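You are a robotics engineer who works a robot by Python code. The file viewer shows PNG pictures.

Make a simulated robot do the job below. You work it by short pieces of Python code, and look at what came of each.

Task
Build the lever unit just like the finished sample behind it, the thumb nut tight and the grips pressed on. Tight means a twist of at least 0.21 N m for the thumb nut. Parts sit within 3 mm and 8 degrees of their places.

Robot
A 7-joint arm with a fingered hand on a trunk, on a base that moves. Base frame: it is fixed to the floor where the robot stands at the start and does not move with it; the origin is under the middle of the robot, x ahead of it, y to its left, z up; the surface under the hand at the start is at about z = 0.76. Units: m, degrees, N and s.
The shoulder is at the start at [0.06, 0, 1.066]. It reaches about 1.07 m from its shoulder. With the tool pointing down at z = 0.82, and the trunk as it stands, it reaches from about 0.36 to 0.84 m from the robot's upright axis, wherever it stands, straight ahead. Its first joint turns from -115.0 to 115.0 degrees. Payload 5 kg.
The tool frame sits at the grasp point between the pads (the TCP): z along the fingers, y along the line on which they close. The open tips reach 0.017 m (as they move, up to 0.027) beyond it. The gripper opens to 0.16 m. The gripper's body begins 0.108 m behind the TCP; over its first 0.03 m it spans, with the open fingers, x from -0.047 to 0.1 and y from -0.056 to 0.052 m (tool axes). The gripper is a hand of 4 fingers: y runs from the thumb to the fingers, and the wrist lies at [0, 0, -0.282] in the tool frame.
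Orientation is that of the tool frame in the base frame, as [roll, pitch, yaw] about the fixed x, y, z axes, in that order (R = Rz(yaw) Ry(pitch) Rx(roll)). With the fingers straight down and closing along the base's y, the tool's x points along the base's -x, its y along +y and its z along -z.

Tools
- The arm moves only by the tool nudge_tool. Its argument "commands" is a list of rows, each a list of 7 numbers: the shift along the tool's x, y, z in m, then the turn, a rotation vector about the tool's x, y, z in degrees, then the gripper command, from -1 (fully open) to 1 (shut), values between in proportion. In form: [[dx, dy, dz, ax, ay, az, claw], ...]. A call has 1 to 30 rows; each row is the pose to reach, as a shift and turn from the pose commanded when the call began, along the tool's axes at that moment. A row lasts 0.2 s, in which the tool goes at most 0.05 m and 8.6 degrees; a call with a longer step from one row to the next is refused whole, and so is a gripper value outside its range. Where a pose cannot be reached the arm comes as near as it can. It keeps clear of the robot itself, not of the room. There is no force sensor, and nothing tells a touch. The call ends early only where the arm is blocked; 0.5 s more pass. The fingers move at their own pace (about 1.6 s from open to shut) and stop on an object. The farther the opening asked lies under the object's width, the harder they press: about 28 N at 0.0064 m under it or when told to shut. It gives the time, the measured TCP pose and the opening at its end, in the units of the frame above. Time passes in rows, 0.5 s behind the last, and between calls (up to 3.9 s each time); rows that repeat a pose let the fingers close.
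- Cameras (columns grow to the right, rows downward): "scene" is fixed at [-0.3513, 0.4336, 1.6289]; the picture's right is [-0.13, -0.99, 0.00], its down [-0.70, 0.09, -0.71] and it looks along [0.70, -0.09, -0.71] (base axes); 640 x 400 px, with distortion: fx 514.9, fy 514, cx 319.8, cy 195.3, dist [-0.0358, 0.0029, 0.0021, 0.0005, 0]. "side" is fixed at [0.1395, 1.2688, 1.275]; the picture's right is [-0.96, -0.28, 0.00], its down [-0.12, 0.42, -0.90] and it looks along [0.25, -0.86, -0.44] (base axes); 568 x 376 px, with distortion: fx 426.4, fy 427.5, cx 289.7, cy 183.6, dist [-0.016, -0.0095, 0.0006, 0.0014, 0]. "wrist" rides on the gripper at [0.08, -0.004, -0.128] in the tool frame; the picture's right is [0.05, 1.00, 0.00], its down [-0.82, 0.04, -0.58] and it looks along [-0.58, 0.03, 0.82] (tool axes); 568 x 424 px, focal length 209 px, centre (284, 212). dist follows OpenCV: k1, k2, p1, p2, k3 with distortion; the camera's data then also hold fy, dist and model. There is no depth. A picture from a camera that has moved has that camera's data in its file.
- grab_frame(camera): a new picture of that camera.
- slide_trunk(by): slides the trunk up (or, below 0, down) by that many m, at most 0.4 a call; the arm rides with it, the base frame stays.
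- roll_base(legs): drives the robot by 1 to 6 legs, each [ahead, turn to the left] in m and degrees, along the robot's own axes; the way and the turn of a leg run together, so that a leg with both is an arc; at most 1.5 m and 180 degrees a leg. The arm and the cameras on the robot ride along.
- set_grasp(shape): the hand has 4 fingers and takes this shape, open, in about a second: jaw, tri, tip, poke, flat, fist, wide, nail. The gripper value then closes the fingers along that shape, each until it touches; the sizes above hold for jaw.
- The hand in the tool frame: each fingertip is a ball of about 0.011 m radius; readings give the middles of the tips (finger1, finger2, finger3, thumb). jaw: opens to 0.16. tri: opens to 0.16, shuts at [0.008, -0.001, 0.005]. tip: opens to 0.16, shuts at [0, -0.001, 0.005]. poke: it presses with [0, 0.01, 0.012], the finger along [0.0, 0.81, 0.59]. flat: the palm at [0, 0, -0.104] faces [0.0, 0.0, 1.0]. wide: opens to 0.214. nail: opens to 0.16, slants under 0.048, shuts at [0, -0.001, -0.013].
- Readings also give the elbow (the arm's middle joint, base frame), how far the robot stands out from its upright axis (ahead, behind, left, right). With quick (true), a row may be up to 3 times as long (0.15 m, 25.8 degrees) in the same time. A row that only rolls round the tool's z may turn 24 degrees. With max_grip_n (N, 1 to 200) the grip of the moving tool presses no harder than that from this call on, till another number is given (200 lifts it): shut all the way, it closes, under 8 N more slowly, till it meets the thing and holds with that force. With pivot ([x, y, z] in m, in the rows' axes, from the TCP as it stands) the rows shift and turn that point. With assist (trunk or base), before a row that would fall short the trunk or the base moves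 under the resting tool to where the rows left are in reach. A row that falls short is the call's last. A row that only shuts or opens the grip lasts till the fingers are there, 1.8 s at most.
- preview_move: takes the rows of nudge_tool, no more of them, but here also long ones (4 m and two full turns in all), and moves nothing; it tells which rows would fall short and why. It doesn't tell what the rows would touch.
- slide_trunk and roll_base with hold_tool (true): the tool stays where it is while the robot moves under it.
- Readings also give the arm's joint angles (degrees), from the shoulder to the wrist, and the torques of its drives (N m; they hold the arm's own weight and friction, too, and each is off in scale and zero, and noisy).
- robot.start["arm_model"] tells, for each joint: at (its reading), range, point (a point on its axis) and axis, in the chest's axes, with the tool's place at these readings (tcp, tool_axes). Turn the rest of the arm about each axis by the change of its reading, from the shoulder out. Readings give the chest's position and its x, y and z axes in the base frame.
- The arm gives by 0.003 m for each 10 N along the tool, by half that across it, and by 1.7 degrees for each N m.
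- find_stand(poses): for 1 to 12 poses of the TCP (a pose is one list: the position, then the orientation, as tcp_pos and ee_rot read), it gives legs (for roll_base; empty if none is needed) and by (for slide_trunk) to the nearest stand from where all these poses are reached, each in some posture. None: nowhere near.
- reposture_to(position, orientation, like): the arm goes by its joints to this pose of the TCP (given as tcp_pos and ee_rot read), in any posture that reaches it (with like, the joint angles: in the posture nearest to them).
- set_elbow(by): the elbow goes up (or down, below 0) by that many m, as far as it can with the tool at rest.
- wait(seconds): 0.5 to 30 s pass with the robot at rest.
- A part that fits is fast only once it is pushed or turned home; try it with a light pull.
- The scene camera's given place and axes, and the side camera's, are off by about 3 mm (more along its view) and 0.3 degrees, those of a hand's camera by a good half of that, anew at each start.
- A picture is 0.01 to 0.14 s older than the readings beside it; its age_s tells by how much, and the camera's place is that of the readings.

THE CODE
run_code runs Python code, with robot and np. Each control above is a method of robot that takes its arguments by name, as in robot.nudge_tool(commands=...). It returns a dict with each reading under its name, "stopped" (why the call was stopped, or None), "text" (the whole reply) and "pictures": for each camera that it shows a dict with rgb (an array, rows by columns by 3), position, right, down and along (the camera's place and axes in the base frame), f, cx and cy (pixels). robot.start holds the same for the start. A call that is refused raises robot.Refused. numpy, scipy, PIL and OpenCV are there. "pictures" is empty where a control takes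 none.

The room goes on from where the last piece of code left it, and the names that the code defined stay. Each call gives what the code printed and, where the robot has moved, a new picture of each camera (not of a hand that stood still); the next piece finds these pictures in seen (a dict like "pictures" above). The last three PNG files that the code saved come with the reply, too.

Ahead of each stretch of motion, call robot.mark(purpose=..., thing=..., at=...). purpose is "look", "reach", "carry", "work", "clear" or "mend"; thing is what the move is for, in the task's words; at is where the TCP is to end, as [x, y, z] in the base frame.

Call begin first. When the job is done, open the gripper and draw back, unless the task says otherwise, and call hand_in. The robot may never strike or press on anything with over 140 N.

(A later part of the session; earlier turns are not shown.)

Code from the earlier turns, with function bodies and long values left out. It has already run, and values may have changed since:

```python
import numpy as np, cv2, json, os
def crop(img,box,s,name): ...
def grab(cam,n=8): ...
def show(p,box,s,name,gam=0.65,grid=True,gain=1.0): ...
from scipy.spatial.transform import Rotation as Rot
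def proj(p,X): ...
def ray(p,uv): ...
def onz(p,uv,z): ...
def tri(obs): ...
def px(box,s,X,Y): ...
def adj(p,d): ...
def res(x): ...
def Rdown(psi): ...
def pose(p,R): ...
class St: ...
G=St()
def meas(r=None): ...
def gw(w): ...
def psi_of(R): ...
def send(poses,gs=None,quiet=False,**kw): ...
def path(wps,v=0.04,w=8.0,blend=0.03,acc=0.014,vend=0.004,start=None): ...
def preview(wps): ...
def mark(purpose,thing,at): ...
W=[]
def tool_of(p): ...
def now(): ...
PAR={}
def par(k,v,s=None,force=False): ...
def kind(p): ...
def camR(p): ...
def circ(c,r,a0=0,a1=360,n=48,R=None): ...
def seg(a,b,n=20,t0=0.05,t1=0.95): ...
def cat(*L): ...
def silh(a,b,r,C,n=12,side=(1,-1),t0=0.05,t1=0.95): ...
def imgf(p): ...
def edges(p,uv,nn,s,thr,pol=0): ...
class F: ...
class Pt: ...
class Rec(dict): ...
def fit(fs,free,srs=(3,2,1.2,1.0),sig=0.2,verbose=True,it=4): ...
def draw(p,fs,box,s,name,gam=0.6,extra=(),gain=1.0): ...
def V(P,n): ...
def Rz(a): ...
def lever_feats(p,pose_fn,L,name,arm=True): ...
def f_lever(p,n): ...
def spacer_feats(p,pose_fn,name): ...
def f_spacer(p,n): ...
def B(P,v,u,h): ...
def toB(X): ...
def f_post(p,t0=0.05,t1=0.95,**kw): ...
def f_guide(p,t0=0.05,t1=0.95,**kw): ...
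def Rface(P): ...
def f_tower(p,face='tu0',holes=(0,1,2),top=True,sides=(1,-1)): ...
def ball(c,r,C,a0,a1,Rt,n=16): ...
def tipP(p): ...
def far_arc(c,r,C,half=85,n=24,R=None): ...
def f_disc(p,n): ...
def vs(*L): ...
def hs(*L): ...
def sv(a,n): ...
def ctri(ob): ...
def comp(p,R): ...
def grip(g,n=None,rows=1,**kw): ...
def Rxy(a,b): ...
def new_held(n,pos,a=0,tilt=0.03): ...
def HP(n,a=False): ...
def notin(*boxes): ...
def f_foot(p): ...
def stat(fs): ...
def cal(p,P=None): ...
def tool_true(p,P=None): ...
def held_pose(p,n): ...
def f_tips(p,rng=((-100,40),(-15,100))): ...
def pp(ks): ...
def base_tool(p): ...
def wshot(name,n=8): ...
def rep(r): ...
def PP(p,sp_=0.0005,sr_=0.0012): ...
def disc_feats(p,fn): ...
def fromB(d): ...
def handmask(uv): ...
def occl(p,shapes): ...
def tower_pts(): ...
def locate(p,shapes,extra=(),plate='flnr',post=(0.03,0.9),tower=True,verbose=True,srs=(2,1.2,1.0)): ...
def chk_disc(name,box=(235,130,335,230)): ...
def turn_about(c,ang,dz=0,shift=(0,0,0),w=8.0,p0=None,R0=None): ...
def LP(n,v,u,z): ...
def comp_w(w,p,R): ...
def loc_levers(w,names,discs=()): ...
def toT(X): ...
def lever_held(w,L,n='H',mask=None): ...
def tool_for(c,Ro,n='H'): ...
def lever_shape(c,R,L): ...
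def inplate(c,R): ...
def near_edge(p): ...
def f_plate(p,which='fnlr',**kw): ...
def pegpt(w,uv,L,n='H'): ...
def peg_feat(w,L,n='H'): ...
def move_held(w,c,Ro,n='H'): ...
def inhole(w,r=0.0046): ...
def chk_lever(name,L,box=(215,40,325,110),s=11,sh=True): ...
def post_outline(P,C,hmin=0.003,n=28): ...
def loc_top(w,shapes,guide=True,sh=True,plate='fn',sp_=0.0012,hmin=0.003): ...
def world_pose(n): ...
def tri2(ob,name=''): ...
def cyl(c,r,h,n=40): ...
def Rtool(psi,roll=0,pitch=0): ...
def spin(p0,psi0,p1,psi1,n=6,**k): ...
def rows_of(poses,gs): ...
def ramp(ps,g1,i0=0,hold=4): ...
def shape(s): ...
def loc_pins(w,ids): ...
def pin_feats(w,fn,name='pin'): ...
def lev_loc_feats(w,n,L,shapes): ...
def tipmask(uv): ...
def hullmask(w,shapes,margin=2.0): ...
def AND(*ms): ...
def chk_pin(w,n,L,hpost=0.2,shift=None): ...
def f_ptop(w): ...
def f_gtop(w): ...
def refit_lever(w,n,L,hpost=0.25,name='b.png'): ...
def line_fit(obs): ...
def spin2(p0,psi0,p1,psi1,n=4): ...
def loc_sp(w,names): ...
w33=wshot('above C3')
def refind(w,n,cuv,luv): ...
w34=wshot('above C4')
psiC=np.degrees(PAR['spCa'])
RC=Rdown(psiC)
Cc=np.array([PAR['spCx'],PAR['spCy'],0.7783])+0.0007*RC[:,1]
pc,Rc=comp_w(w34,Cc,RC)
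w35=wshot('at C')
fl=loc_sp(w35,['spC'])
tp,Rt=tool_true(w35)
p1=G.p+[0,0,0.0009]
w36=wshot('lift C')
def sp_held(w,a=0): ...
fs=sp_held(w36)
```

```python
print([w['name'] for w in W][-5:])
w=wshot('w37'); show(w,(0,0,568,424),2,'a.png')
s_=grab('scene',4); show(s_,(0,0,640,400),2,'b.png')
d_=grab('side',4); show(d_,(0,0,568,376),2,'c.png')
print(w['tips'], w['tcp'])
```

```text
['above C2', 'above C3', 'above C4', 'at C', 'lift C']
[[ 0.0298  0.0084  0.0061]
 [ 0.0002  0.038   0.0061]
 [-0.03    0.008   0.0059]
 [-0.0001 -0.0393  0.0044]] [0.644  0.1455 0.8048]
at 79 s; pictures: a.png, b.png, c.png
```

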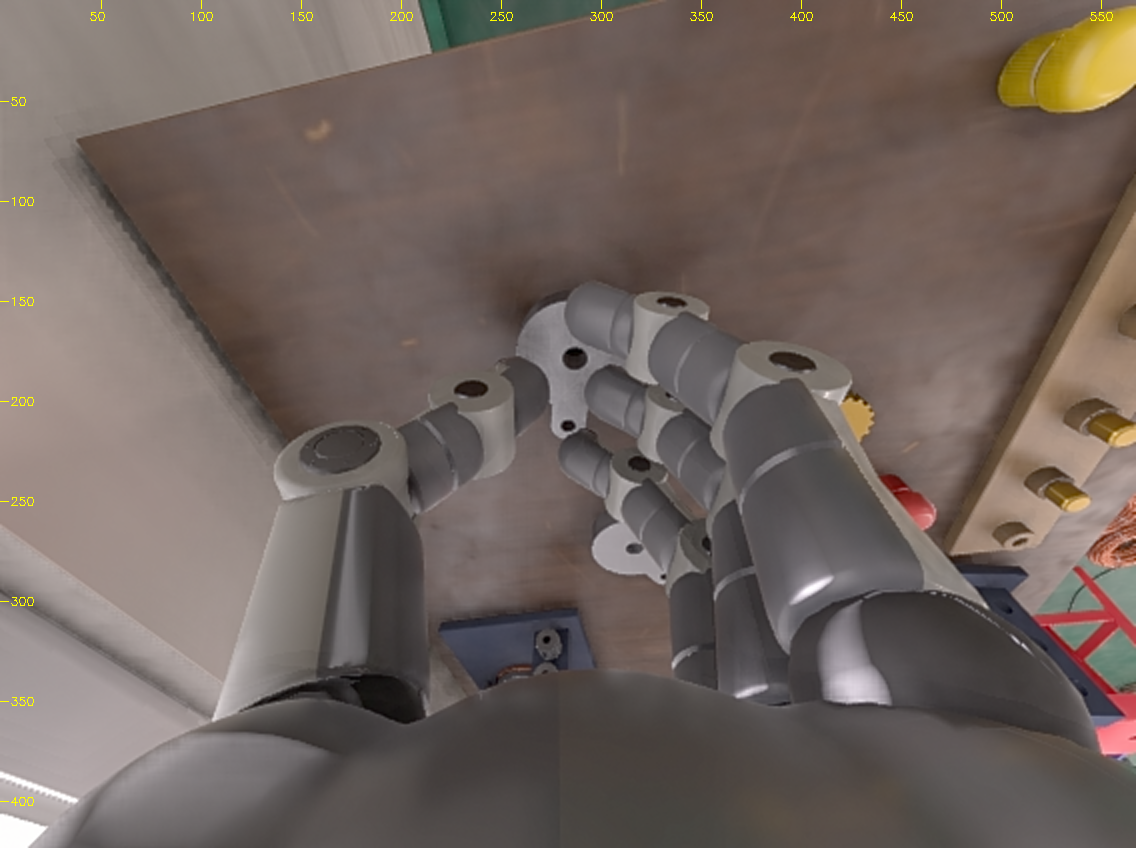

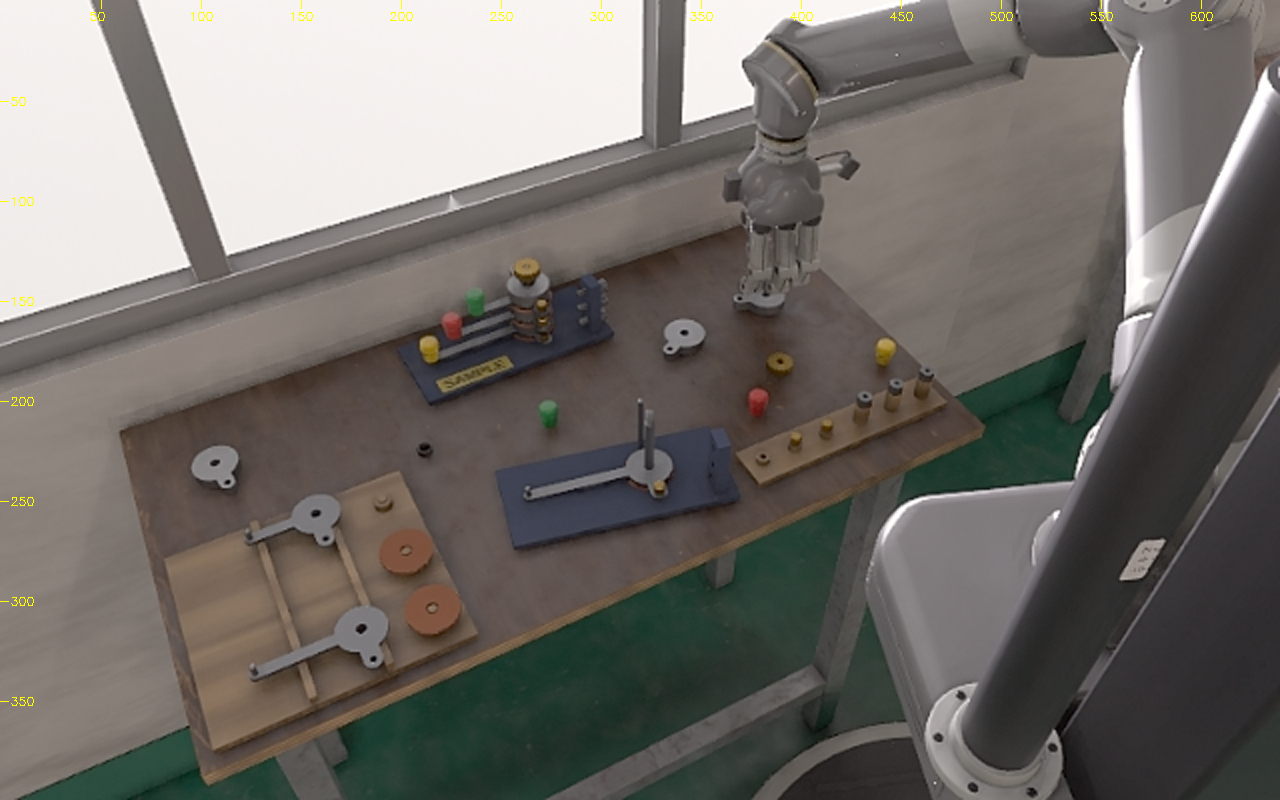

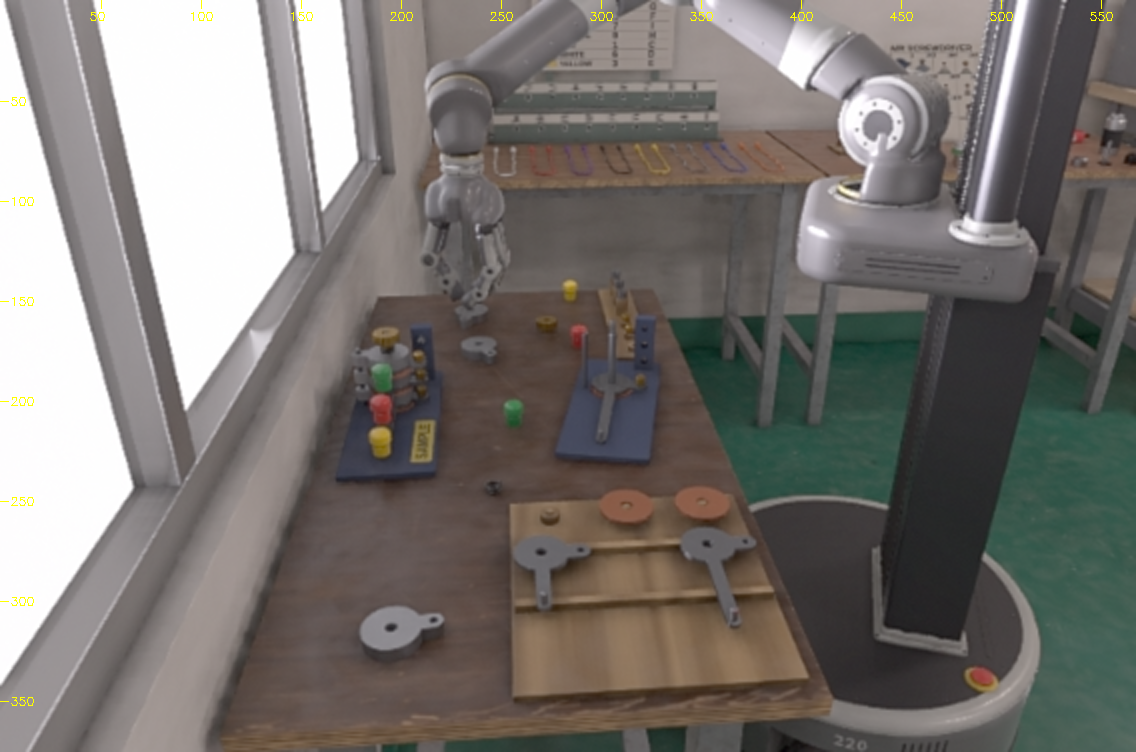

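```python
print(w['r'])
print(G.p,G.g)
w=wshot('w38'); show(w,(220,120,360,260),7,'a.png'); print(w['r'])
```

```text
{'stopped': None, 'taken': ''}
[0.6437 0.1449 0.806 ] 1.0
{'stopped': None, 'taken': ''}
at 79 s; pictures: a.png
```

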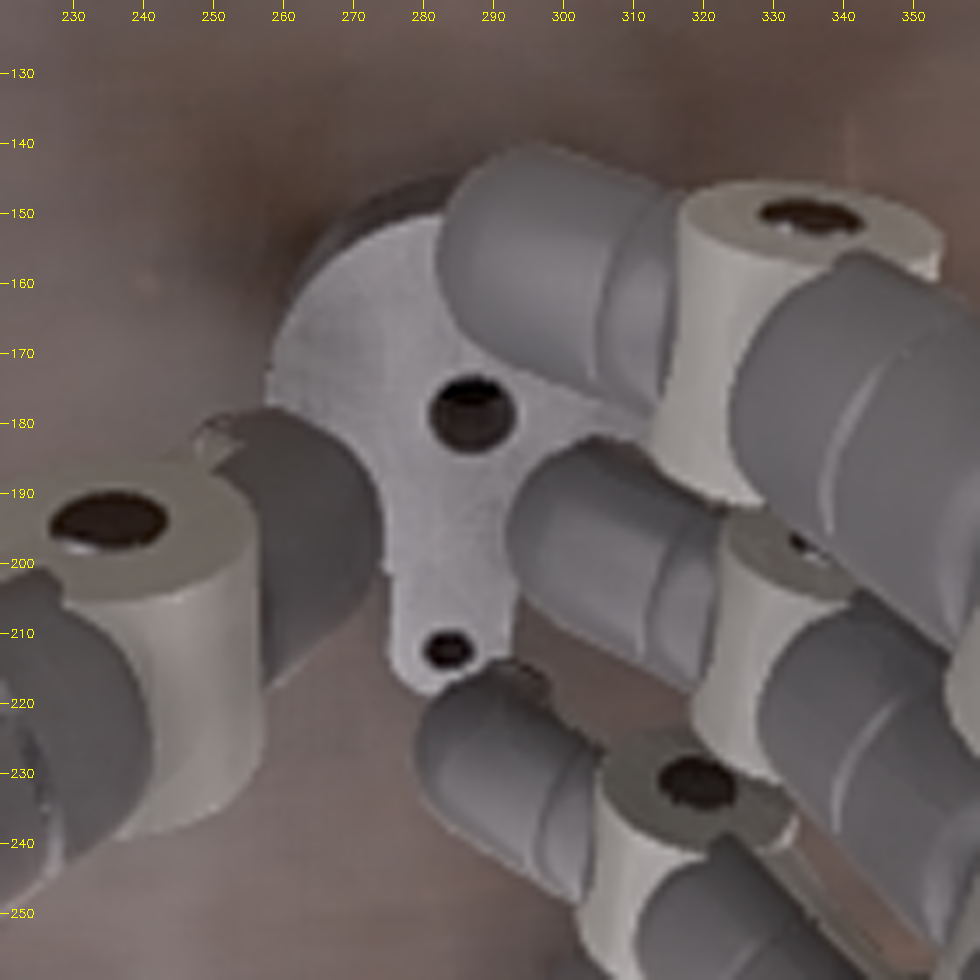

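```python
for l in G.log: print(l['t'],l.get('shape'),'g %.3f'%l['cg'],'w',l['width'],'z %.4f'%l['cp'][2],'%.4f'%l['tcp_pos'][2],[ (round(t[1]*1e3,1),round(t[2]*1e3,1)) for t in l['fingertips']],l['joint torques'][1],l['joint torques'][3])
```

```text
0.9 tip g -1.000 w 0.1599 z 1.1300 1.1304 [(123.3, -13.6), (90.0, 6.6), (123.4, -13.7), (-93.4, 4.2)] -18.93 -8.47
3.0 tip g -0.250 w 0.0999 z 0.9700 0.9695 [(120.3, -9.8), (54.5, 7.6), (119.9, -9.2), (-64.4, 4.5)] -22.73 -7.9
5.5 tip g 0.125 w 0.0692 z 0.8250 0.8241 [(125.0, -14.9), (44.3, 5.8), (124.9, -15.6), (-47.5, 3.9)] -31.09 -7.2
6.6 tip g 0.125 w 0.0692 z 0.7854 0.7862 [(125.0, -14.9), (44.3, 5.8), (124.9, -15.6), (-47.5, 3.9)] -29.84 -6.35
7.5 tip g 1.000 w 0.0531 z 0.7834 0.7857 [(113.4, -6.4), (32.8, 4.1), (113.2, -6.3), (-38.1, 3.1)] -28.38 -5.56
8.6 tip g 1.000 w 0.05 z 0.8134 0.8126 [(98.9, 3.0), (33.7, 5.4), (98.8, 3.3), (-37.5, 4.9)] -30.56 -7.66
11.5 tip g 1.000 w 0.0497 z 0.8839 0.8831 [(94.1, 4.7), (32.4, 3.7), (94.5, 4.7), (-37.8, 3.9)] -18.06 -6.09
12.2 tip g 1.000 w 0.0497 z 0.8769 0.8767 [(94.1, 4.7), (32.4, 3.7), (94.5, 4.7), (-37.8, 3.9)] -18.58 -6.42
13.2 tip g 1.000 w 0.0494 z 0.8579 0.8575 [(94.1, 4.7), (33.9, 4.9), (94.5, 4.7), (-37.8, 3.9)] -19.71 -4.93
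14.6 tip g 1.000 w 0.0494 z 0.8559 0.8555 [(94.1, 4.7), (33.9, 4.9), (94.5, 4.7), (-37.8, 3.9)] -17.88 -4.97
16.2 tip g 1.000 w 0.0494 z 0.7879 0.7882 [(94.1, 4.7), (32.6, 5.9), (94.5, 4.7), (-37.8, 3.9)] -16.36 -1.36
16.8 tip g 0.412 w 0.0494 z 0.7879 0.7882 [(94.1, 4.7), (32.6, 5.9), (94.5, 4.7), (-37.8, 3.9)] -17.22 -0.97
18.3 tip g 0.150 w 0.071 z 0.7879 0.7880 [(123.8, -13.8), (46.4, 6.2), (122.3, -13.2), (-48.0, 3.7)] -18.76 -3.34
22.9 tip g 0.675 w 0.0263 z 0.8150 0.8158 [(123.8, -13.8), (24.5, 5.9), (124.6, -14.8), (-26.0, 4.4)] -32.2 -6.08
23.8 tip g 0.675 w 0.0261 z 0.7839 0.7871 [(123.8, -13.8), (24.5, 5.9), (124.6, -14.8), (-26.0, 4.4)] -29.06 -4.11
25.1 tip g 1.000 w 0.017 z 0.7855 0.7861 [(110.1, -4.2), (13.0, 3.8), (105.6, 0.2), (-17.1, 3.2)] -30.99 -6.86
26.2 tip g 1.000 w 0.0064 z 0.8155 0.8160 [(110.8, -4.0), (9.6, 5.3), (109.9, -3.7), (-13.6, 2.7)] -32.14 -6.28
27.1 nail g -1.000 w 0.1601 z 0.8155 0.8161 [(124.7, -14.1), (87.5, 7.3), (124.2, -15.3), (-83.6, 7.0)] -31.79 -6.53
29.0 nail g 0.725 w 0.0545 z 0.8112 0.8109 [(124.7, -14.1), (29.3, -11.8), (124.2, -15.3), (-49.3, 2.7)] -31.94 -6.4
30.1 nail g 0.725 w 0.0225 z 0.8112 0.8108 [(123.9, -13.9), (16.7, -13.8), (121.4, -12.1), (-24.9, -15.2)] -32.19 -6.18
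30.9 jaw g -1.000 w 0.1596 z 0.8112 0.8108 [(90.7, 5.8), (88.0, 7.0), (92.1, 5.5), (-89.3, 6.5)] -32.41 -6.32
33.0 jaw g 0.700 w 0.0422 z 0.8022 0.8038 [(24.5, 7.3), (24.2, 6.4), (25.7, 6.9), (-42.0, 5.2)] -33.71 -6.16
34.5 jaw g 0.700 w 0.0239 z 0.7833 0.7864 [(23.1, 5.8), (21.9, 6.1), (22.6, 5.7), (-23.3, 3.8)] -28.86 -4.2
35.4 jaw g 1.000 w 0.0087 z 0.7833 0.7868 [(14.7, 7.0), (14.6, 6.2), (13.4, 7.2), (-19.2, 4.1)] -27.96 -4.58
37.1 jaw g 1.000 w 0.0085 z 0.8113 0.8117 [(12.6, 6.2), (11.8, 5.7), (12.8, 5.7), (-16.8, 3.0)] -34.22 -7.22
40.5 jaw g 1.000 w 0.0085 z 0.8816 0.8820 [(12.6, 6.2), (11.8, 5.7), (12.8, 5.7), (-16.8, 3.0)] -20.64 -5.97
41.2 jaw g 1.000 w 0.0085 z 0.8785 0.8787 [(12.6, 6.2), (11.8, 5.7), (12.8, 5.7), (-16.8, 3.0)] -19.98 -5.58
42.5 jaw g 1.000 w 0.0085 z 0.8625 0.8630 [(12.6, 6.2), (11.8, 5.7), (12.8, 5.7), (-16.8, 3.0)] -21.19 -5.78
44.6 jaw g 1.000 w 0.0081 z 0.7908 0.7899 [(12.6, 6.2), (11.8, 5.7), (12.8, 5.7), (-16.8, 3.0)] -22.59 -4.4
46.3 jaw g 0.675 w 0.026 z 0.7908 0.7905 [(22.9, 7.1), (23.4, 6.1), (22.5, 6.3), (-24.8, 4.5)] -22.07 -3.97
47.8 jaw g 0.675 w 0.0247 z 0.9058 0.9053 [(22.9, 7.1), (23.4, 6.1), (24.5, 6.4), (-26.0, 4.3)] -18.13 -6.5
48.7 tip g -1.000 w 0.1599 z 0.9058 0.9049 [(119.5, -9.6), (88.8, 7.2), (122.0, -12.1), (-87.5, 5.6)] -18.25 -6.51
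53.7 tip g 0.700 w 0.0242 z 0.8165 0.8165 [(124.1, -14.6), (23.2, 6.1), (124.6, -15.2), (-25.5, 4.6)] -14.33 -3.92
54.8 tip g 0.750 w 0.0204 z 0.7891 0.7898 [(123.8, -15.2), (19.7, 6.1), (124.6, -15.2), (-23.4, 4.6)] -15.93 -2.84
56.1 tip g 1.000 w 0.0083 z 0.7891 0.7899 [(115.3, -6.4), (13.1, 6.0), (115.1, -6.8), (-16.5, 4.2)] -16.37 -3.05
57.4 tip g 1.000 w 0.0084 z 0.8191 0.8208 [(101.0, 2.4), (13.1, 6.0), (100.3, 1.3), (-16.5, 4.2)] -14.34 -4.01
60.4 tip g 1.000 w 0.0084 z 0.8034 0.8034 [(101.0, 2.4), (13.1, 6.0), (100.3, 1.3), (-16.5, 4.2)] -18.06 -3.55
61.0 tip g 1.000 w 0.0084 z 0.7994 0.8006 [(101.0, 2.4), (13.1, 6.0), (100.3, 1.3), (-16.5, 4.2)] -17.78 -3.39
62.0 tip g 1.000 w 0.0094 z 0.7939 0.7950 [(101.0, 2.4), (13.6, 4.6), (100.3, 1.3), (-16.5, 4.2)] -15.5 -1.66
63.7 tip g 0.762 w 0.0181 z 0.7952 0.7944 [(101.0, 2.4), (19.3, 6.0), (100.3, 1.3), (-20.6, 4.5)] -17.51 -3.46
65.4 tip g 0.625 w 0.0294 z 0.9080 0.9087 [(122.9, -12.9), (24.9, 6.2), (124.3, -13.9), (-28.4, 4.2)] -14.54 -6.37
66.3 jaw g -1.000 w 0.1596 z 0.9080 0.9083 [(91.2, 6.0), (87.8, 7.5), (91.0, 5.7), (-88.2, 5.7)] -15.54 -6.4
70.9 jaw g 0.175 w 0.0665 z 0.8090 0.8075 [(44.6, 5.6), (44.4, 6.3), (44.7, 6.1), (-45.0, 4.3)] -28.87 -4.2
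72.3 jaw g 0.200 w 0.0629 z 0.8004 0.8016 [(43.2, 5.9), (43.7, 6.5), (43.1, 7.0), (-44.2, 4.1)] -26.44 -4.46
73.0 jaw g 0.200 w 0.0629 z 0.8004 0.8015 [(43.2, 5.9), (43.7, 6.5), (43.1, 7.0), (-44.2, 4.1)] -26.15 -3.92
74.1 jaw g 0.200 w 0.0632 z 0.7771 0.7788 [(43.2, 5.9), (43.8, 5.5), (43.1, 7.0), (-44.2, 4.1)] -22.37 -2.78
75.8 jaw g 1.000 w 0.0471 z 0.7780 0.7793 [(25.0, 6.5), (38.0, 6.1), (26.6, 6.1), (-39.3, 4.4)] -24.56 -3.33
77.3 jaw g 1.000 w 0.0348 z 0.8060 0.8048 [(8.4, 6.1), (38.0, 6.1), (8.0, 5.9), (-39.3, 4.4)] -25.19 -4.48
at 79 s; pictures: none, as the robot has not moved
```

```python
print({k:round(PAR[k]*1e3,2) for k in ['sp_r','sph_r','sp_d','splh_r','spl_r','sp_z','spCx','spCy']},np.degrees(PAR['spCa']))
PP(w,0.001,0.0008)
fl=f_spacer(w,'spC')
fl[0].mask=lambda uv:(uv[:,0]<280)&(uv[:,1]<175)
fl[3].mask=lambda uv:(uv[:,0]<281)|(uv[:,1]<212)
for f in fl: f.pol=1 if 'hole' in f.name or 'lugh' in f.name else -1
fit(fl,['spC'+k for k in 'xya'],srs=(3,1.5,1),verbose=2); print(np.degrees(PAR['spCa']))
draw(w,fl,(240,130,330,230),9,'a.png')
tp,Rt=tool_true(w); c=np.array([PAR['spCx'],PAR['spCy'],PAR['sp_z']]); print('tool',tp,'cmd',w['cp'],'sp in tool',Rt.T@(c-tp)*1e3, psi_of(Rt),psi_of(G.R))
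for n in ['at C']:
    ww=[x for x in W if x['name']==n][0]; draw(ww,[],(210,130,370,270),6,'b.png'); print(ww['tips'])
```

```text
{'sp_r': np.float64(25.04), 'sph_r': np.float64(5.23), 'sp_d': np.float64(35.09), 'splh_r': np.float64(3.55), 'spl_r': np.float64(8.0), 'sp_z': np.float64(774.4), 'spCx': np.float64(643.33), 'spCy': np.float64(146.11)} 98.11745470970737
spCx=642.96±0.05  spCy=144.76±0.05  spCa=1680.43±2.44
w38/spChub n10 0.05(0.04); w38/spChole n16 0.07(-0.06); w38/spClugh n12 0.11(0.10); w38/spClug n5 0.07(0.07)
96.28139490814605
tool [0.6448 0.146  0.8056] cmd [0.6437 0.1449 0.806 ] sp in tool [ 0.9377  2.0872 31.1722] 97.9603845065784 98.03863392978052
[[ 0.0304  0.0432  0.0059]
 [ 0.0001  0.0438  0.0055]
 [-0.0304  0.0431  0.007 ]
 [ 0.0001 -0.0442  0.0041]]
at 79 s; pictures: a.png, b.png
```

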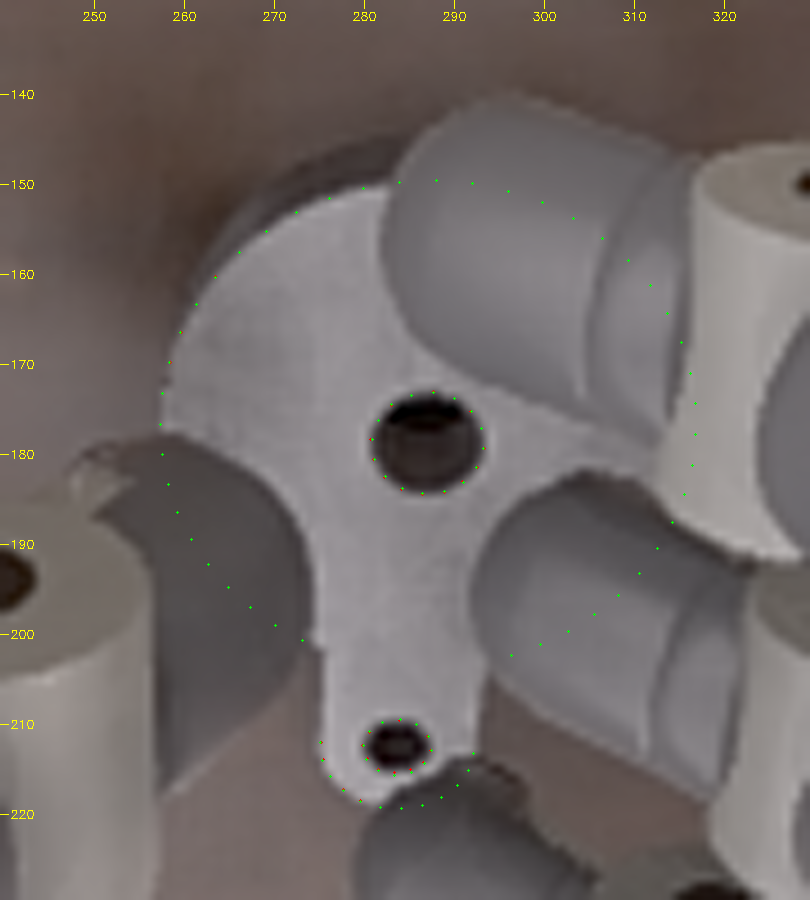

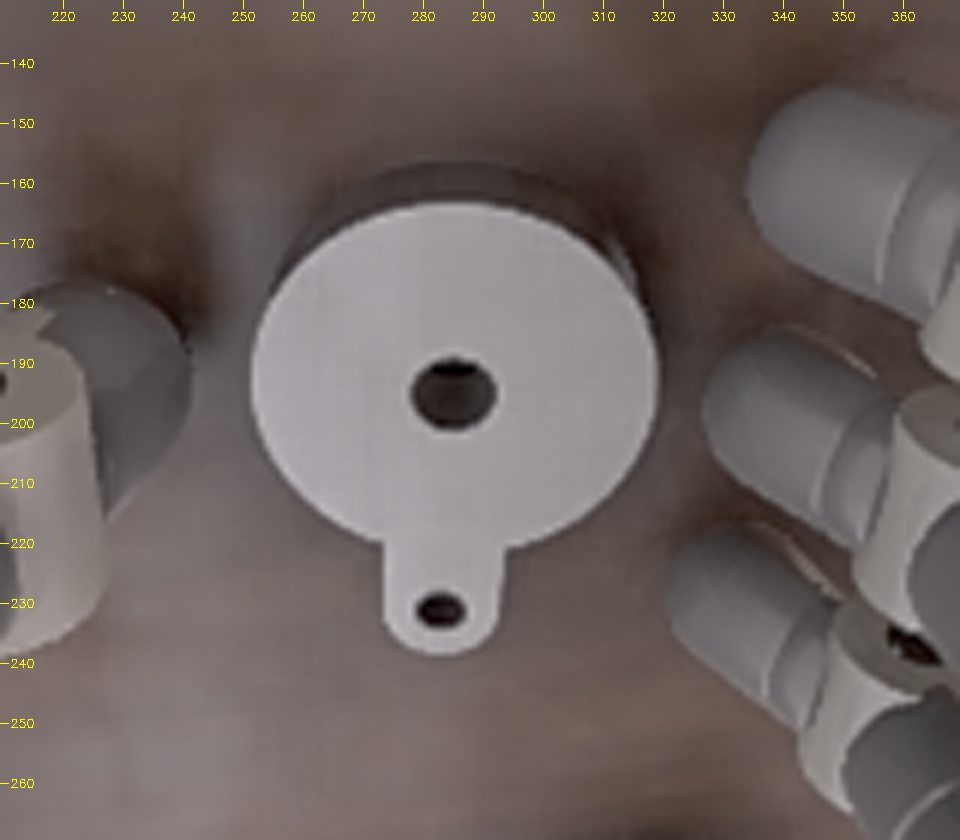

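```python
R=Rtool(96.5,1.2); c=np.array([PAR['spCx'],PAR['spCy'],0.7785])-R@np.array([0,-0.0005,0])
p,Rc=comp_w(w,c,R); p[2]=0.7778
mark('mend','spacer',p)
grip(gw(0.064),25)
if G.r['width']>0.058:
    ps=path([(p,Rc)],v=0.012); send(ps)
    w=wshot('at C b'); show(w,(210,130,370,270),6,'a.png')
```

```text
t 80.1 stopped None tcp [0.6448 0.1461 0.8056] err mm [ 1.05  1.17 -0.42] rot err [ 0.09 -0.05 -0.08] psi 97.96 w 0.0634
  tips [[0.0301, 0.0423, 0.0057], [0.0001, 0.0431, 0.0071], [-0.0295, 0.042, 0.0059], [0.0006, -0.0453, 0.0042]]
  q [21.9, 56.2, 54.5, 91.6, -71.0, 70.5, -159.5] tau [-0.11, -25.34, 9.93, -4.2, 0.12, 0.14, -0.08] chest z 1.0655
t 81.1 stopped None tcp [0.6419 0.1442 0.7796] err mm [0.47 0.59 1.82] rot err [ 0.03 -0.28  0.21] psi 96.78 w 0.0636
  tips [[0.0294, 0.0429, 0.0063], [0.0001, 0.0431, 0.0071], [-0.0305, 0.0427, 0.0061], [0.0006, -0.0453, 0.0042]]
  q [20.9, 58.6, 52.6, 90.8, -71.2, 69.4, -158.1] tau [0.02, -25.46, 9.9, -3.0, 0.2, 0.18, -0.06] chest z 1.0656
at 81 s; pictures: scene, wrist, side, a.png
```

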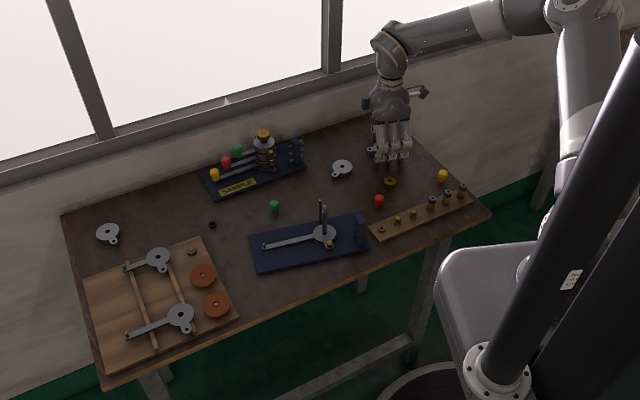

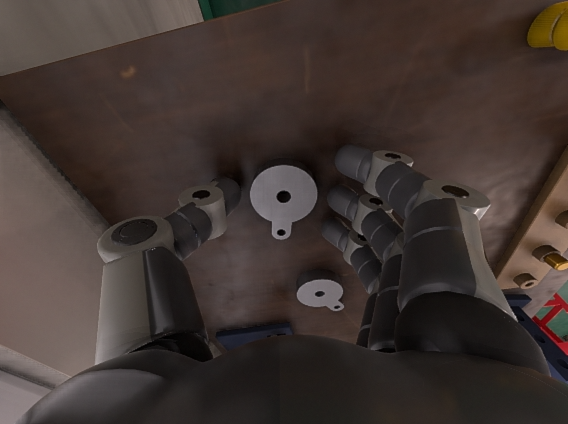

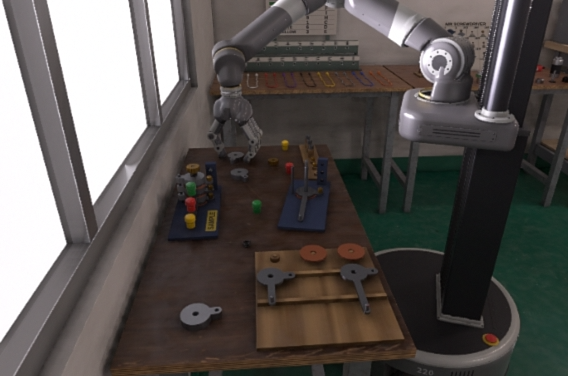

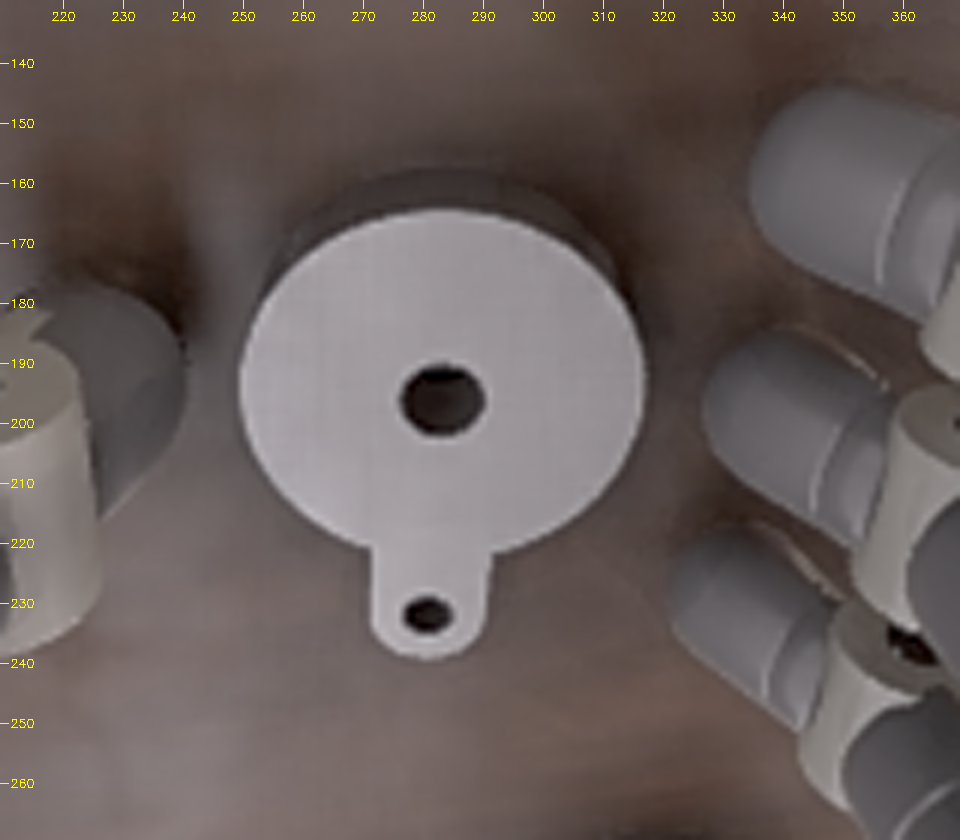

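```python
grip(1,25)
w=wshot('grip C b',4); show(w,(210,130,370,270),6,'a.png')
w2=wshot('grip C b2',4); show(w2,(210,130,370,270),6,'b.png')
```

```text
t 82.6 stopped None tcp [0.6423 0.1444 0.7796] err mm [0.88 0.71 1.84] rot err [-0.03 -0.33  0.23] psi 96.80 w 0.0404
  tips [[0.0299, 0.024, 0.0055], [0.0005, 0.0333, 0.0067], [-0.0299, 0.0245, 0.0064], [0.0002, -0.0369, 0.0048]]
  q [20.9, 58.5, 52.7, 91.0, -71.3, 69.2, -157.9] tau [-0.04, -24.57, 9.33, -2.44, 0.26, 0.21, -0.08] chest z 1.0656
at 83 s; pictures: scene, wrist, side, a.png, b.png
```

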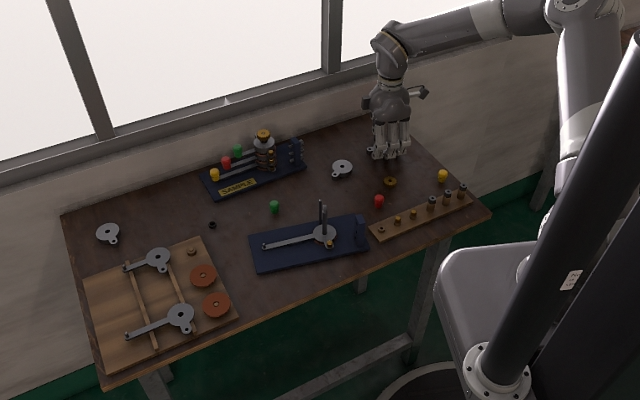

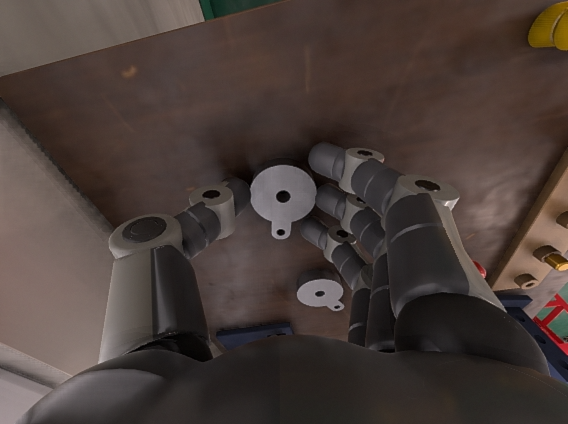

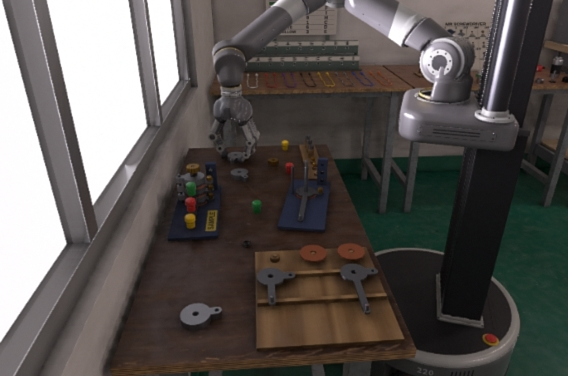

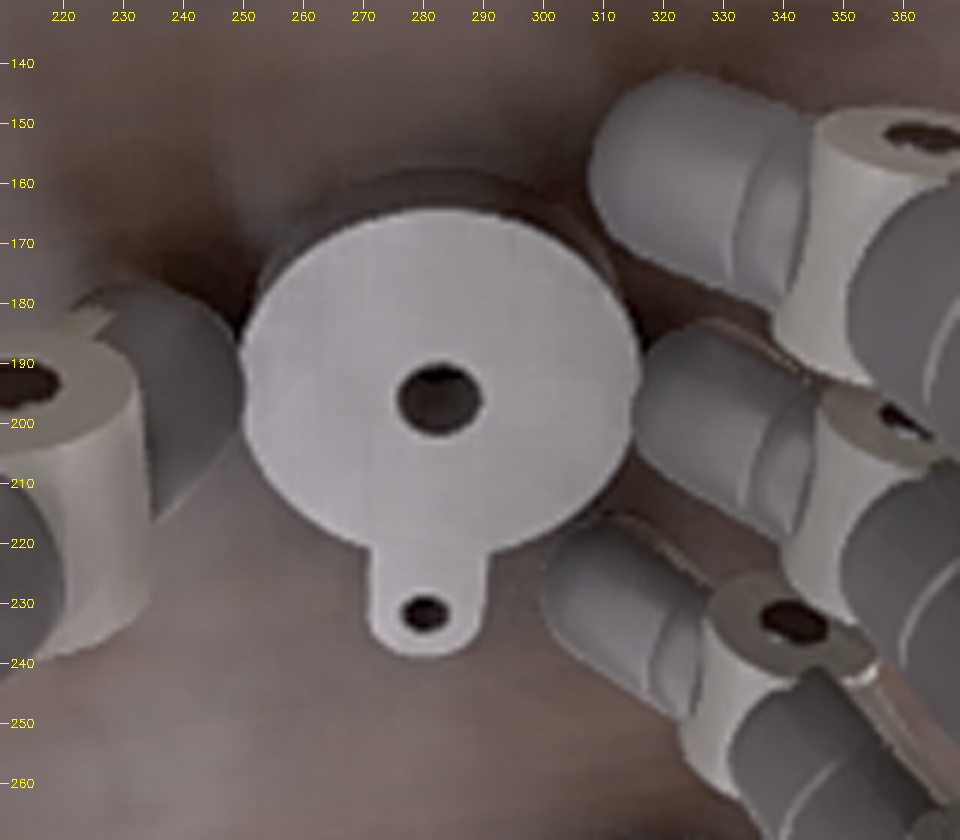

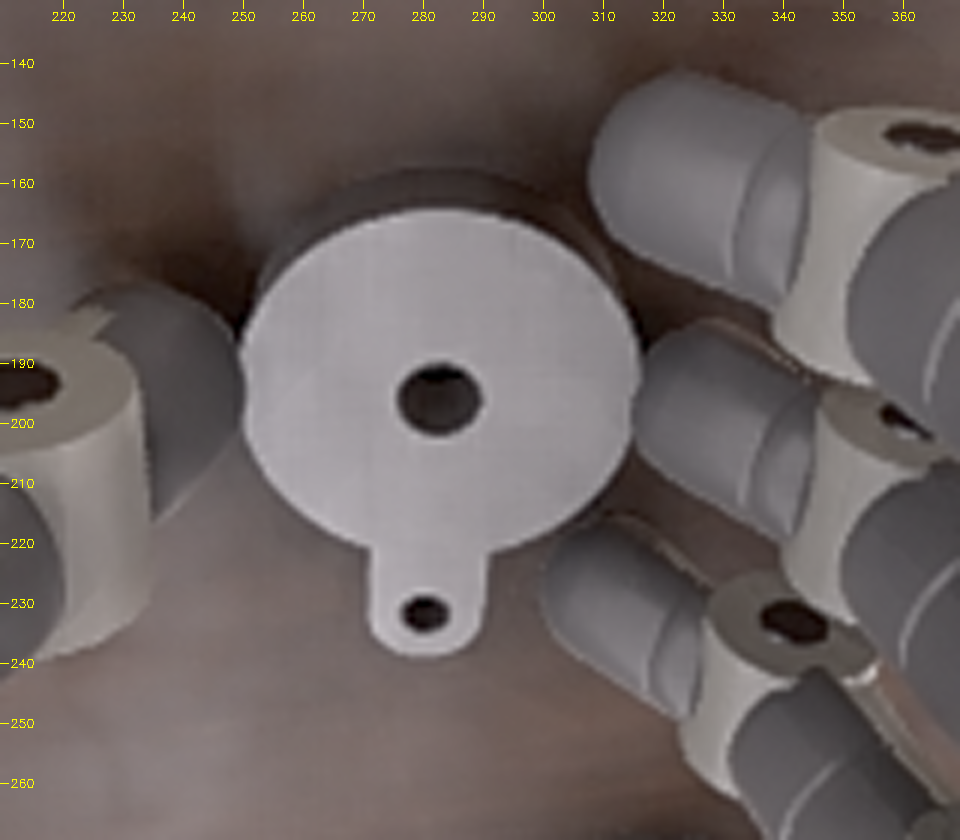

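```python
mark('carry','spacer',B(PAR,0,0,0.123))
send(path([(G.p+[0,0,0.008],G.R,0.005),(G.p+[0,0,0.035],G.R,0.015)],blend=0,vend=0.008))
w=wshot('lift C b',6); show(w,(210,130,370,270),6,'a.png')
```

```text
t 83.9 stopped None tcp [0.6415 0.142  0.8129] err mm [ 0.08 -1.64  0.14] rot err [ 0.08 -0.2   0.24] psi 96.81 w 0.0252
  tips [[0.0301, 0.0067, 0.0068], [0.0006, 0.0285, 0.0054], [-0.0306, 0.0077, 0.0059], [-0.0003, -0.032, 0.0034]]
  q [22.2, 56.1, 54.9, 90.7, -70.5, 72.9, -160.4] tau [-0.76, -25.23, 9.84, -4.33, 0.19, 0.21, -0.15] chest z 1.0655
at 84 s; pictures: scene, wrist, side, a.png
```

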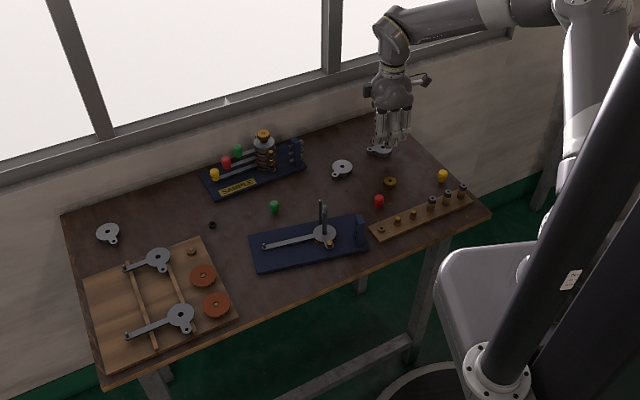

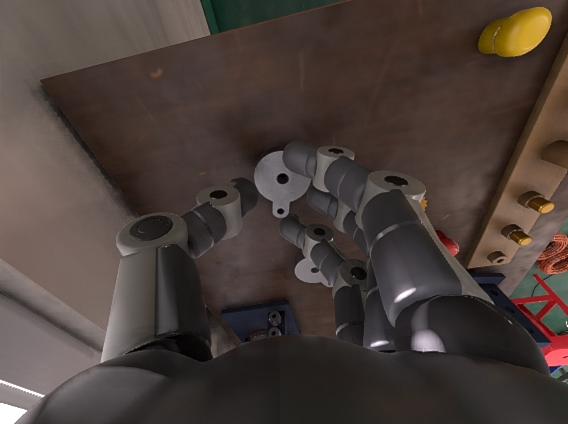

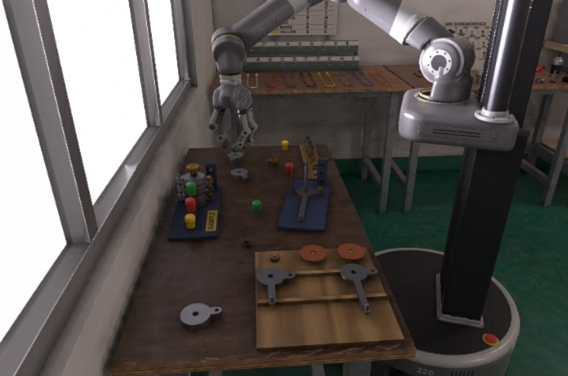

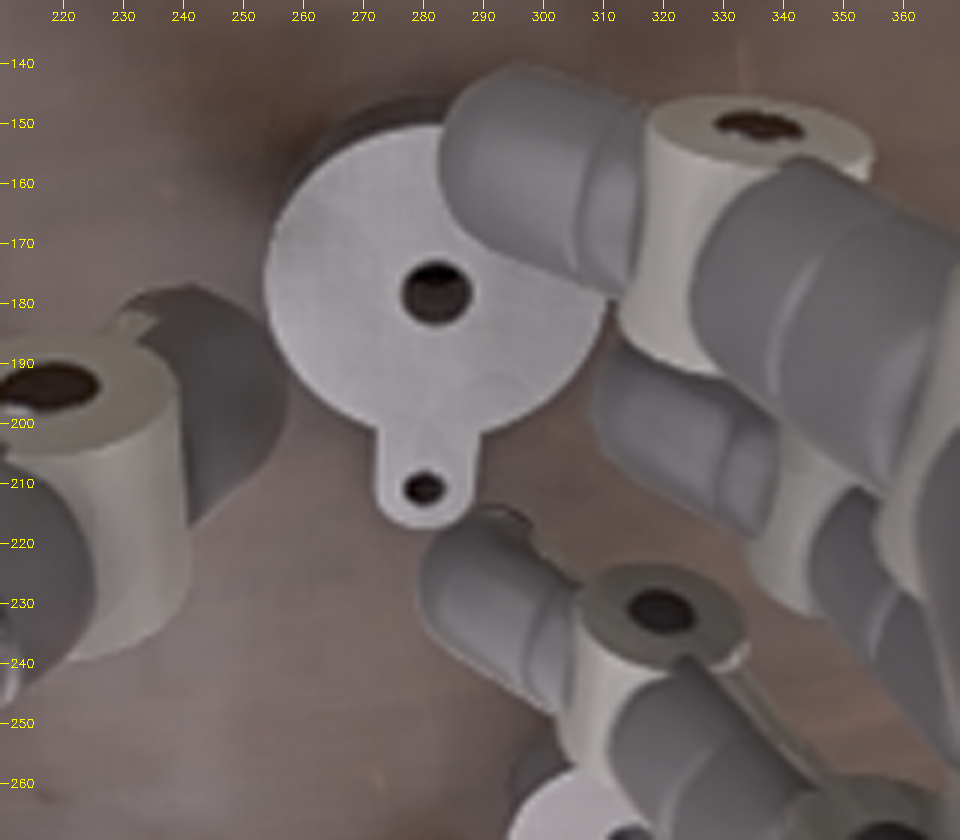

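```python
wg=[x for x in W if x['name']=='at C b'][0]
new_held('H',[0,0,0.005],0,0.002)
tp,Rt=tool_true(wg); 
fs=sp_held(wg)
c,R=held_pose(wg,'H')(PAR); print(c,np.degrees(np.arctan2(R[1,0],R[0,0])))
def bot(P,C):
    c,R=held_pose(wg,'H')(P); return circ(c-R[:,2]*P['sp_h'],P['sp_r'],135,225,16,R)
par('sp_h',0.014,None,True)
fb=F(wg,bot,thr=1.5,name='bot')
fit(fs,['Hx','Hy','Hz','Ha'],srs=(4,2,1),verbose=2)
fit([fb],['sp_h'],srs=(2.5,1.5,1),verbose=2)
draw(wg,fs+[fb],(235,145,335,245),9,'a.png',gam=0.5,gain=1.5)
w=wshot('lift C b3',6); fl=refind(w,'spC',(282.2,178.3),(280.2,211.0))
```

```text
[0.6418 0.1442 0.7746] 96.78528621018509
Hx=-0.69±0.07  Hy=-1.01±0.03  Hz=5.00±0.11  Ha=-6.52±1.73
at C b/hhub n44 0.15(0.06); at C b/hhole n16 0.08(-0.05); at C b/hlugh n12 0.07(0.02); at C b/hlug n12 0.11(-0.02)
sp_h=13.63±0.14
at C b/bot n16 0.20(0.03)
spCx=642.37±0.04  spCy=144.67±0.04  spCa=1684.17±2.25
lift C b3/spChub n19 0.11(-0.09); lift C b3/spChole n16 0.07(-0.01); lift C b3/spClugh n12 0.15(0.13); lift C b3/spClug n12 0.12(-0.02)
96.49588988776873
at 85 s; pictures: a.png
```

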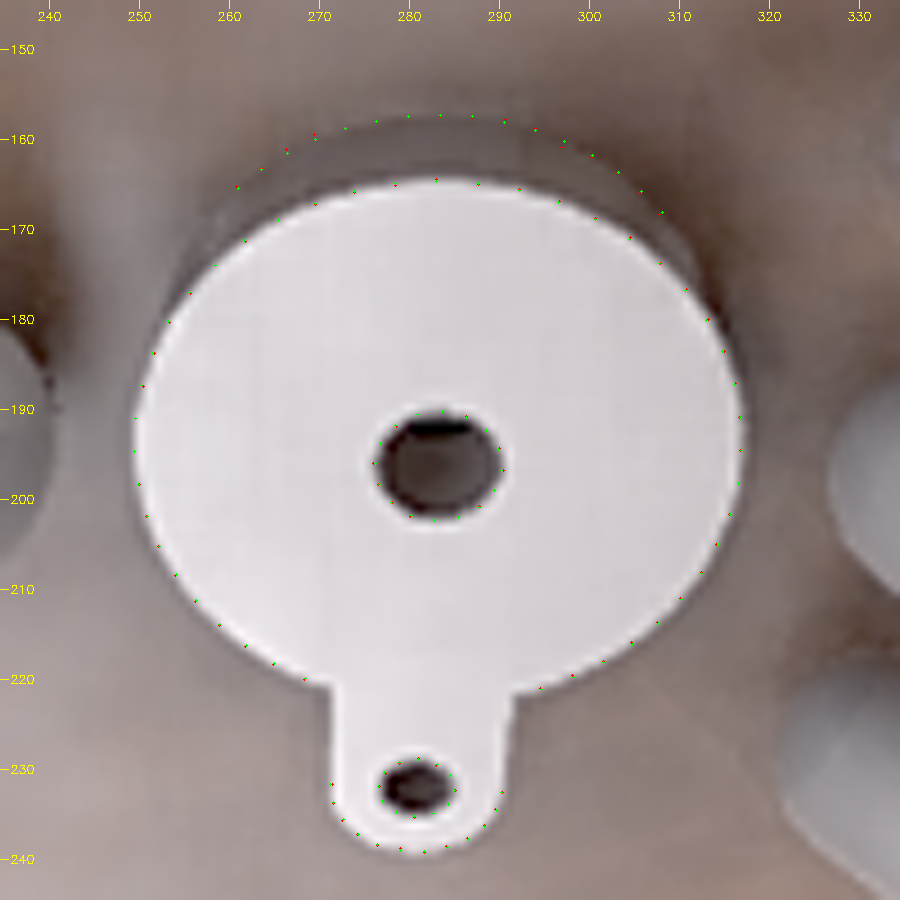

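```python
cC=np.array([PAR['spCx'],PAR['spCy'],PAR['sp_z']]); aC=np.degrees(PAR['spCa'])
psi=aC-180+28; Rp=Rtool(psi,0.5)
post=B(PAR,0,0,0)
preview([(cC+[0,0,0.035],Rtool(20,0.3)),(cC+[0,0,0.03],Rp),(cC+[0,0,0.004],Rp),(cC+[0,0,0.12],Rp),(post+[0,0,0.125],Rtool(-143.5,0.5)),(post+[0,0,0.028],Rtool(-143.5,0.5))])
print(robot.start['arm_model'])
```

```text
every row is in reach
fingertips at the last pose, as now bent (base frame): [[0.398, 0.344, 0.793], [0.378, 0.32, 0.792], [0.349, 0.308, 0.792], [0.357, 0.348, 0.794]]
{'at': [-12.5, 14.13, 20.7, 85.43, -34.73, 97.61, -86.36], 'range': [[-112.0, 112.0], [-18.0, 155.0], [-147.0, 147.0], [2.0, 147.0], [-164.0, 164.0], [-164.0, 164.0], [-172.0, 172.0]], 'point': [[0.06, -0.0001, -0.0999], [0.06, -0.0001, 0.0001], [0.0876, 0.006, 0.1126], [0.1841, 0.0417, 0.3662], [0.2948, 0.1105, 0.3862], [0.5155, 0.2559, 0.346], [0.5155, 0.256, 0.276]], 'axis': [[0.0, 0.0001, -1.0], [-0.2164, 0.9763, 0.0001], [0.2383, 0.0527, 0.9698], [-0.5372, 0.839, 0.0864], [0.8255, 0.544, -0.1504], [-0.0548, 0.8646, -0.4995], [0.0002, 0.0007, -1.0]], 'slides': [False, False, False, False, False, False, False], 'tcp': [0.5156, 0.2561, 0.0643], 'tool_axes': [[-1.0, 0.0001, -0.0002], [0.0001, 1.0, 0.0007], [0.0002, 0.0007, -1.0]]}
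at 85 s; pictures: scene, wrist, side
```

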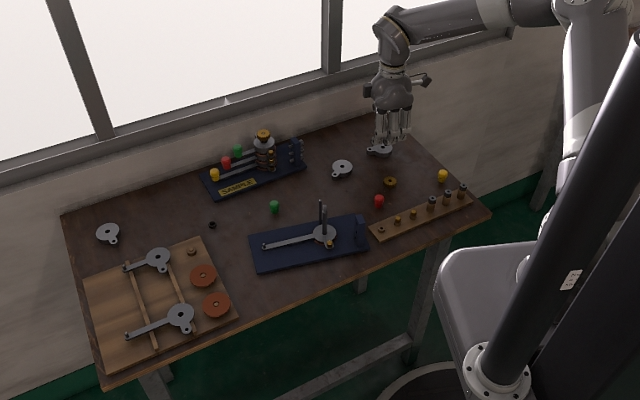

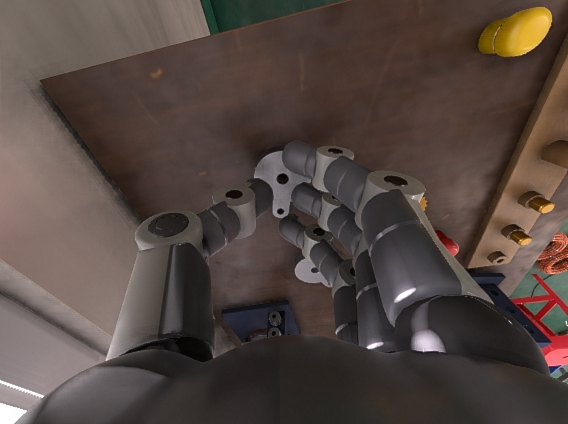

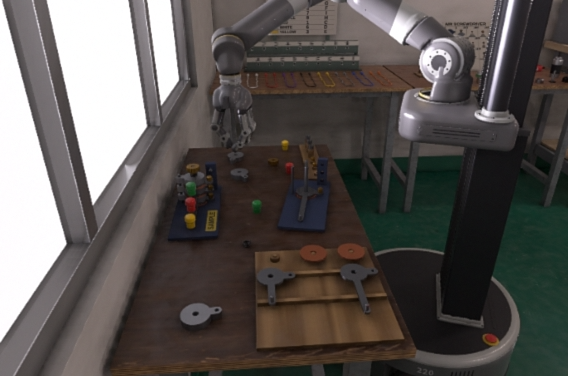

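```python
mark('mend','spacer',cC+[0,0,0.005])
shape('tip')
d=psi-psi_of(G.R)
s=np.array([0.06,0.19,0.345,0.5,0.655,0.81,0.94,1.0])
ps=[(G.p.copy(),G.R@Rot.from_rotvec([0,0,-np.radians(d*t)]).as_matrix()) for t in s]
print(d,psi_of(ps[-1][1]))
tgt=cC+[0,0,0.024]-Rp@np.array([0,-0.0007,0])
ps+=path([(tgt,Rp)],v=0.01,start=ps[-1])
send(ps,ramp(ps,gw(0.066),hold=5))
w=wshot('above C tip'); fl=loc_sp(w,['spC']); draw(w,fl,(210,120,370,260),6,'a.png')
tp,Rt=tool_true(w); print('sp in tool',Rt.T@(cC-tp)*1e3)
```

```text
t 85.8 stopped None tcp [0.6414 0.1422 0.8129] err mm [-0.02 -1.44  0.14] rot err [ 0.07 -0.15  0.24] psi 96.81 w 0.1596
  tips [[0.0304, 0.1205, -0.0114], [0.0001, 0.085, 0.0073], [-0.0298, 0.1213, -0.0126], [0.0006, -0.0872, 0.0071]]
  q [22.2, 56.1, 54.9, 90.7, -70.4, 72.9, -160.5] tau [0.1, -24.97, 9.94, -4.01, 0.15, 0.25, -0.08] chest z 1.0655
-152.08002770631617 -55.49798862991671
t 88.3 stopped None tcp [0.6425 0.1443 0.7979] err mm [-0.43 -0.75 -0.51] rot err [ 0.12  0.01 -0.03] psi -55.53 w 0.0665
  tips [[0.0297, 0.1227, -0.0131], [0.0002, 0.0439, 0.0059], [-0.0298, 0.122, -0.0115], [0.0006, -0.046, 0.0042]]
  q [2.0, 44.3, 21.9, 92.1, -34.9, 55.0, -21.0] tau [-0.53, -26.46, 3.85, -6.35, 0.2, 0.07, -0.1] chest z 1.0653
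above C tip/spChub n44 0.07(-0.02); above C tip/spChole n16 0.03(-0.02); above C tip/spClugh n12 0.11(-0.11); above C tip/spClug n12 0.06(0.01)
true-cmd [ 0.0791 -0.6486 -0.4598] off [0.5115 0.0993 0.047 ]
sp in tool [ 0.5387 -0.6289 23.5422]
at 88 s; pictures: scene, wrist, side, a.png
```

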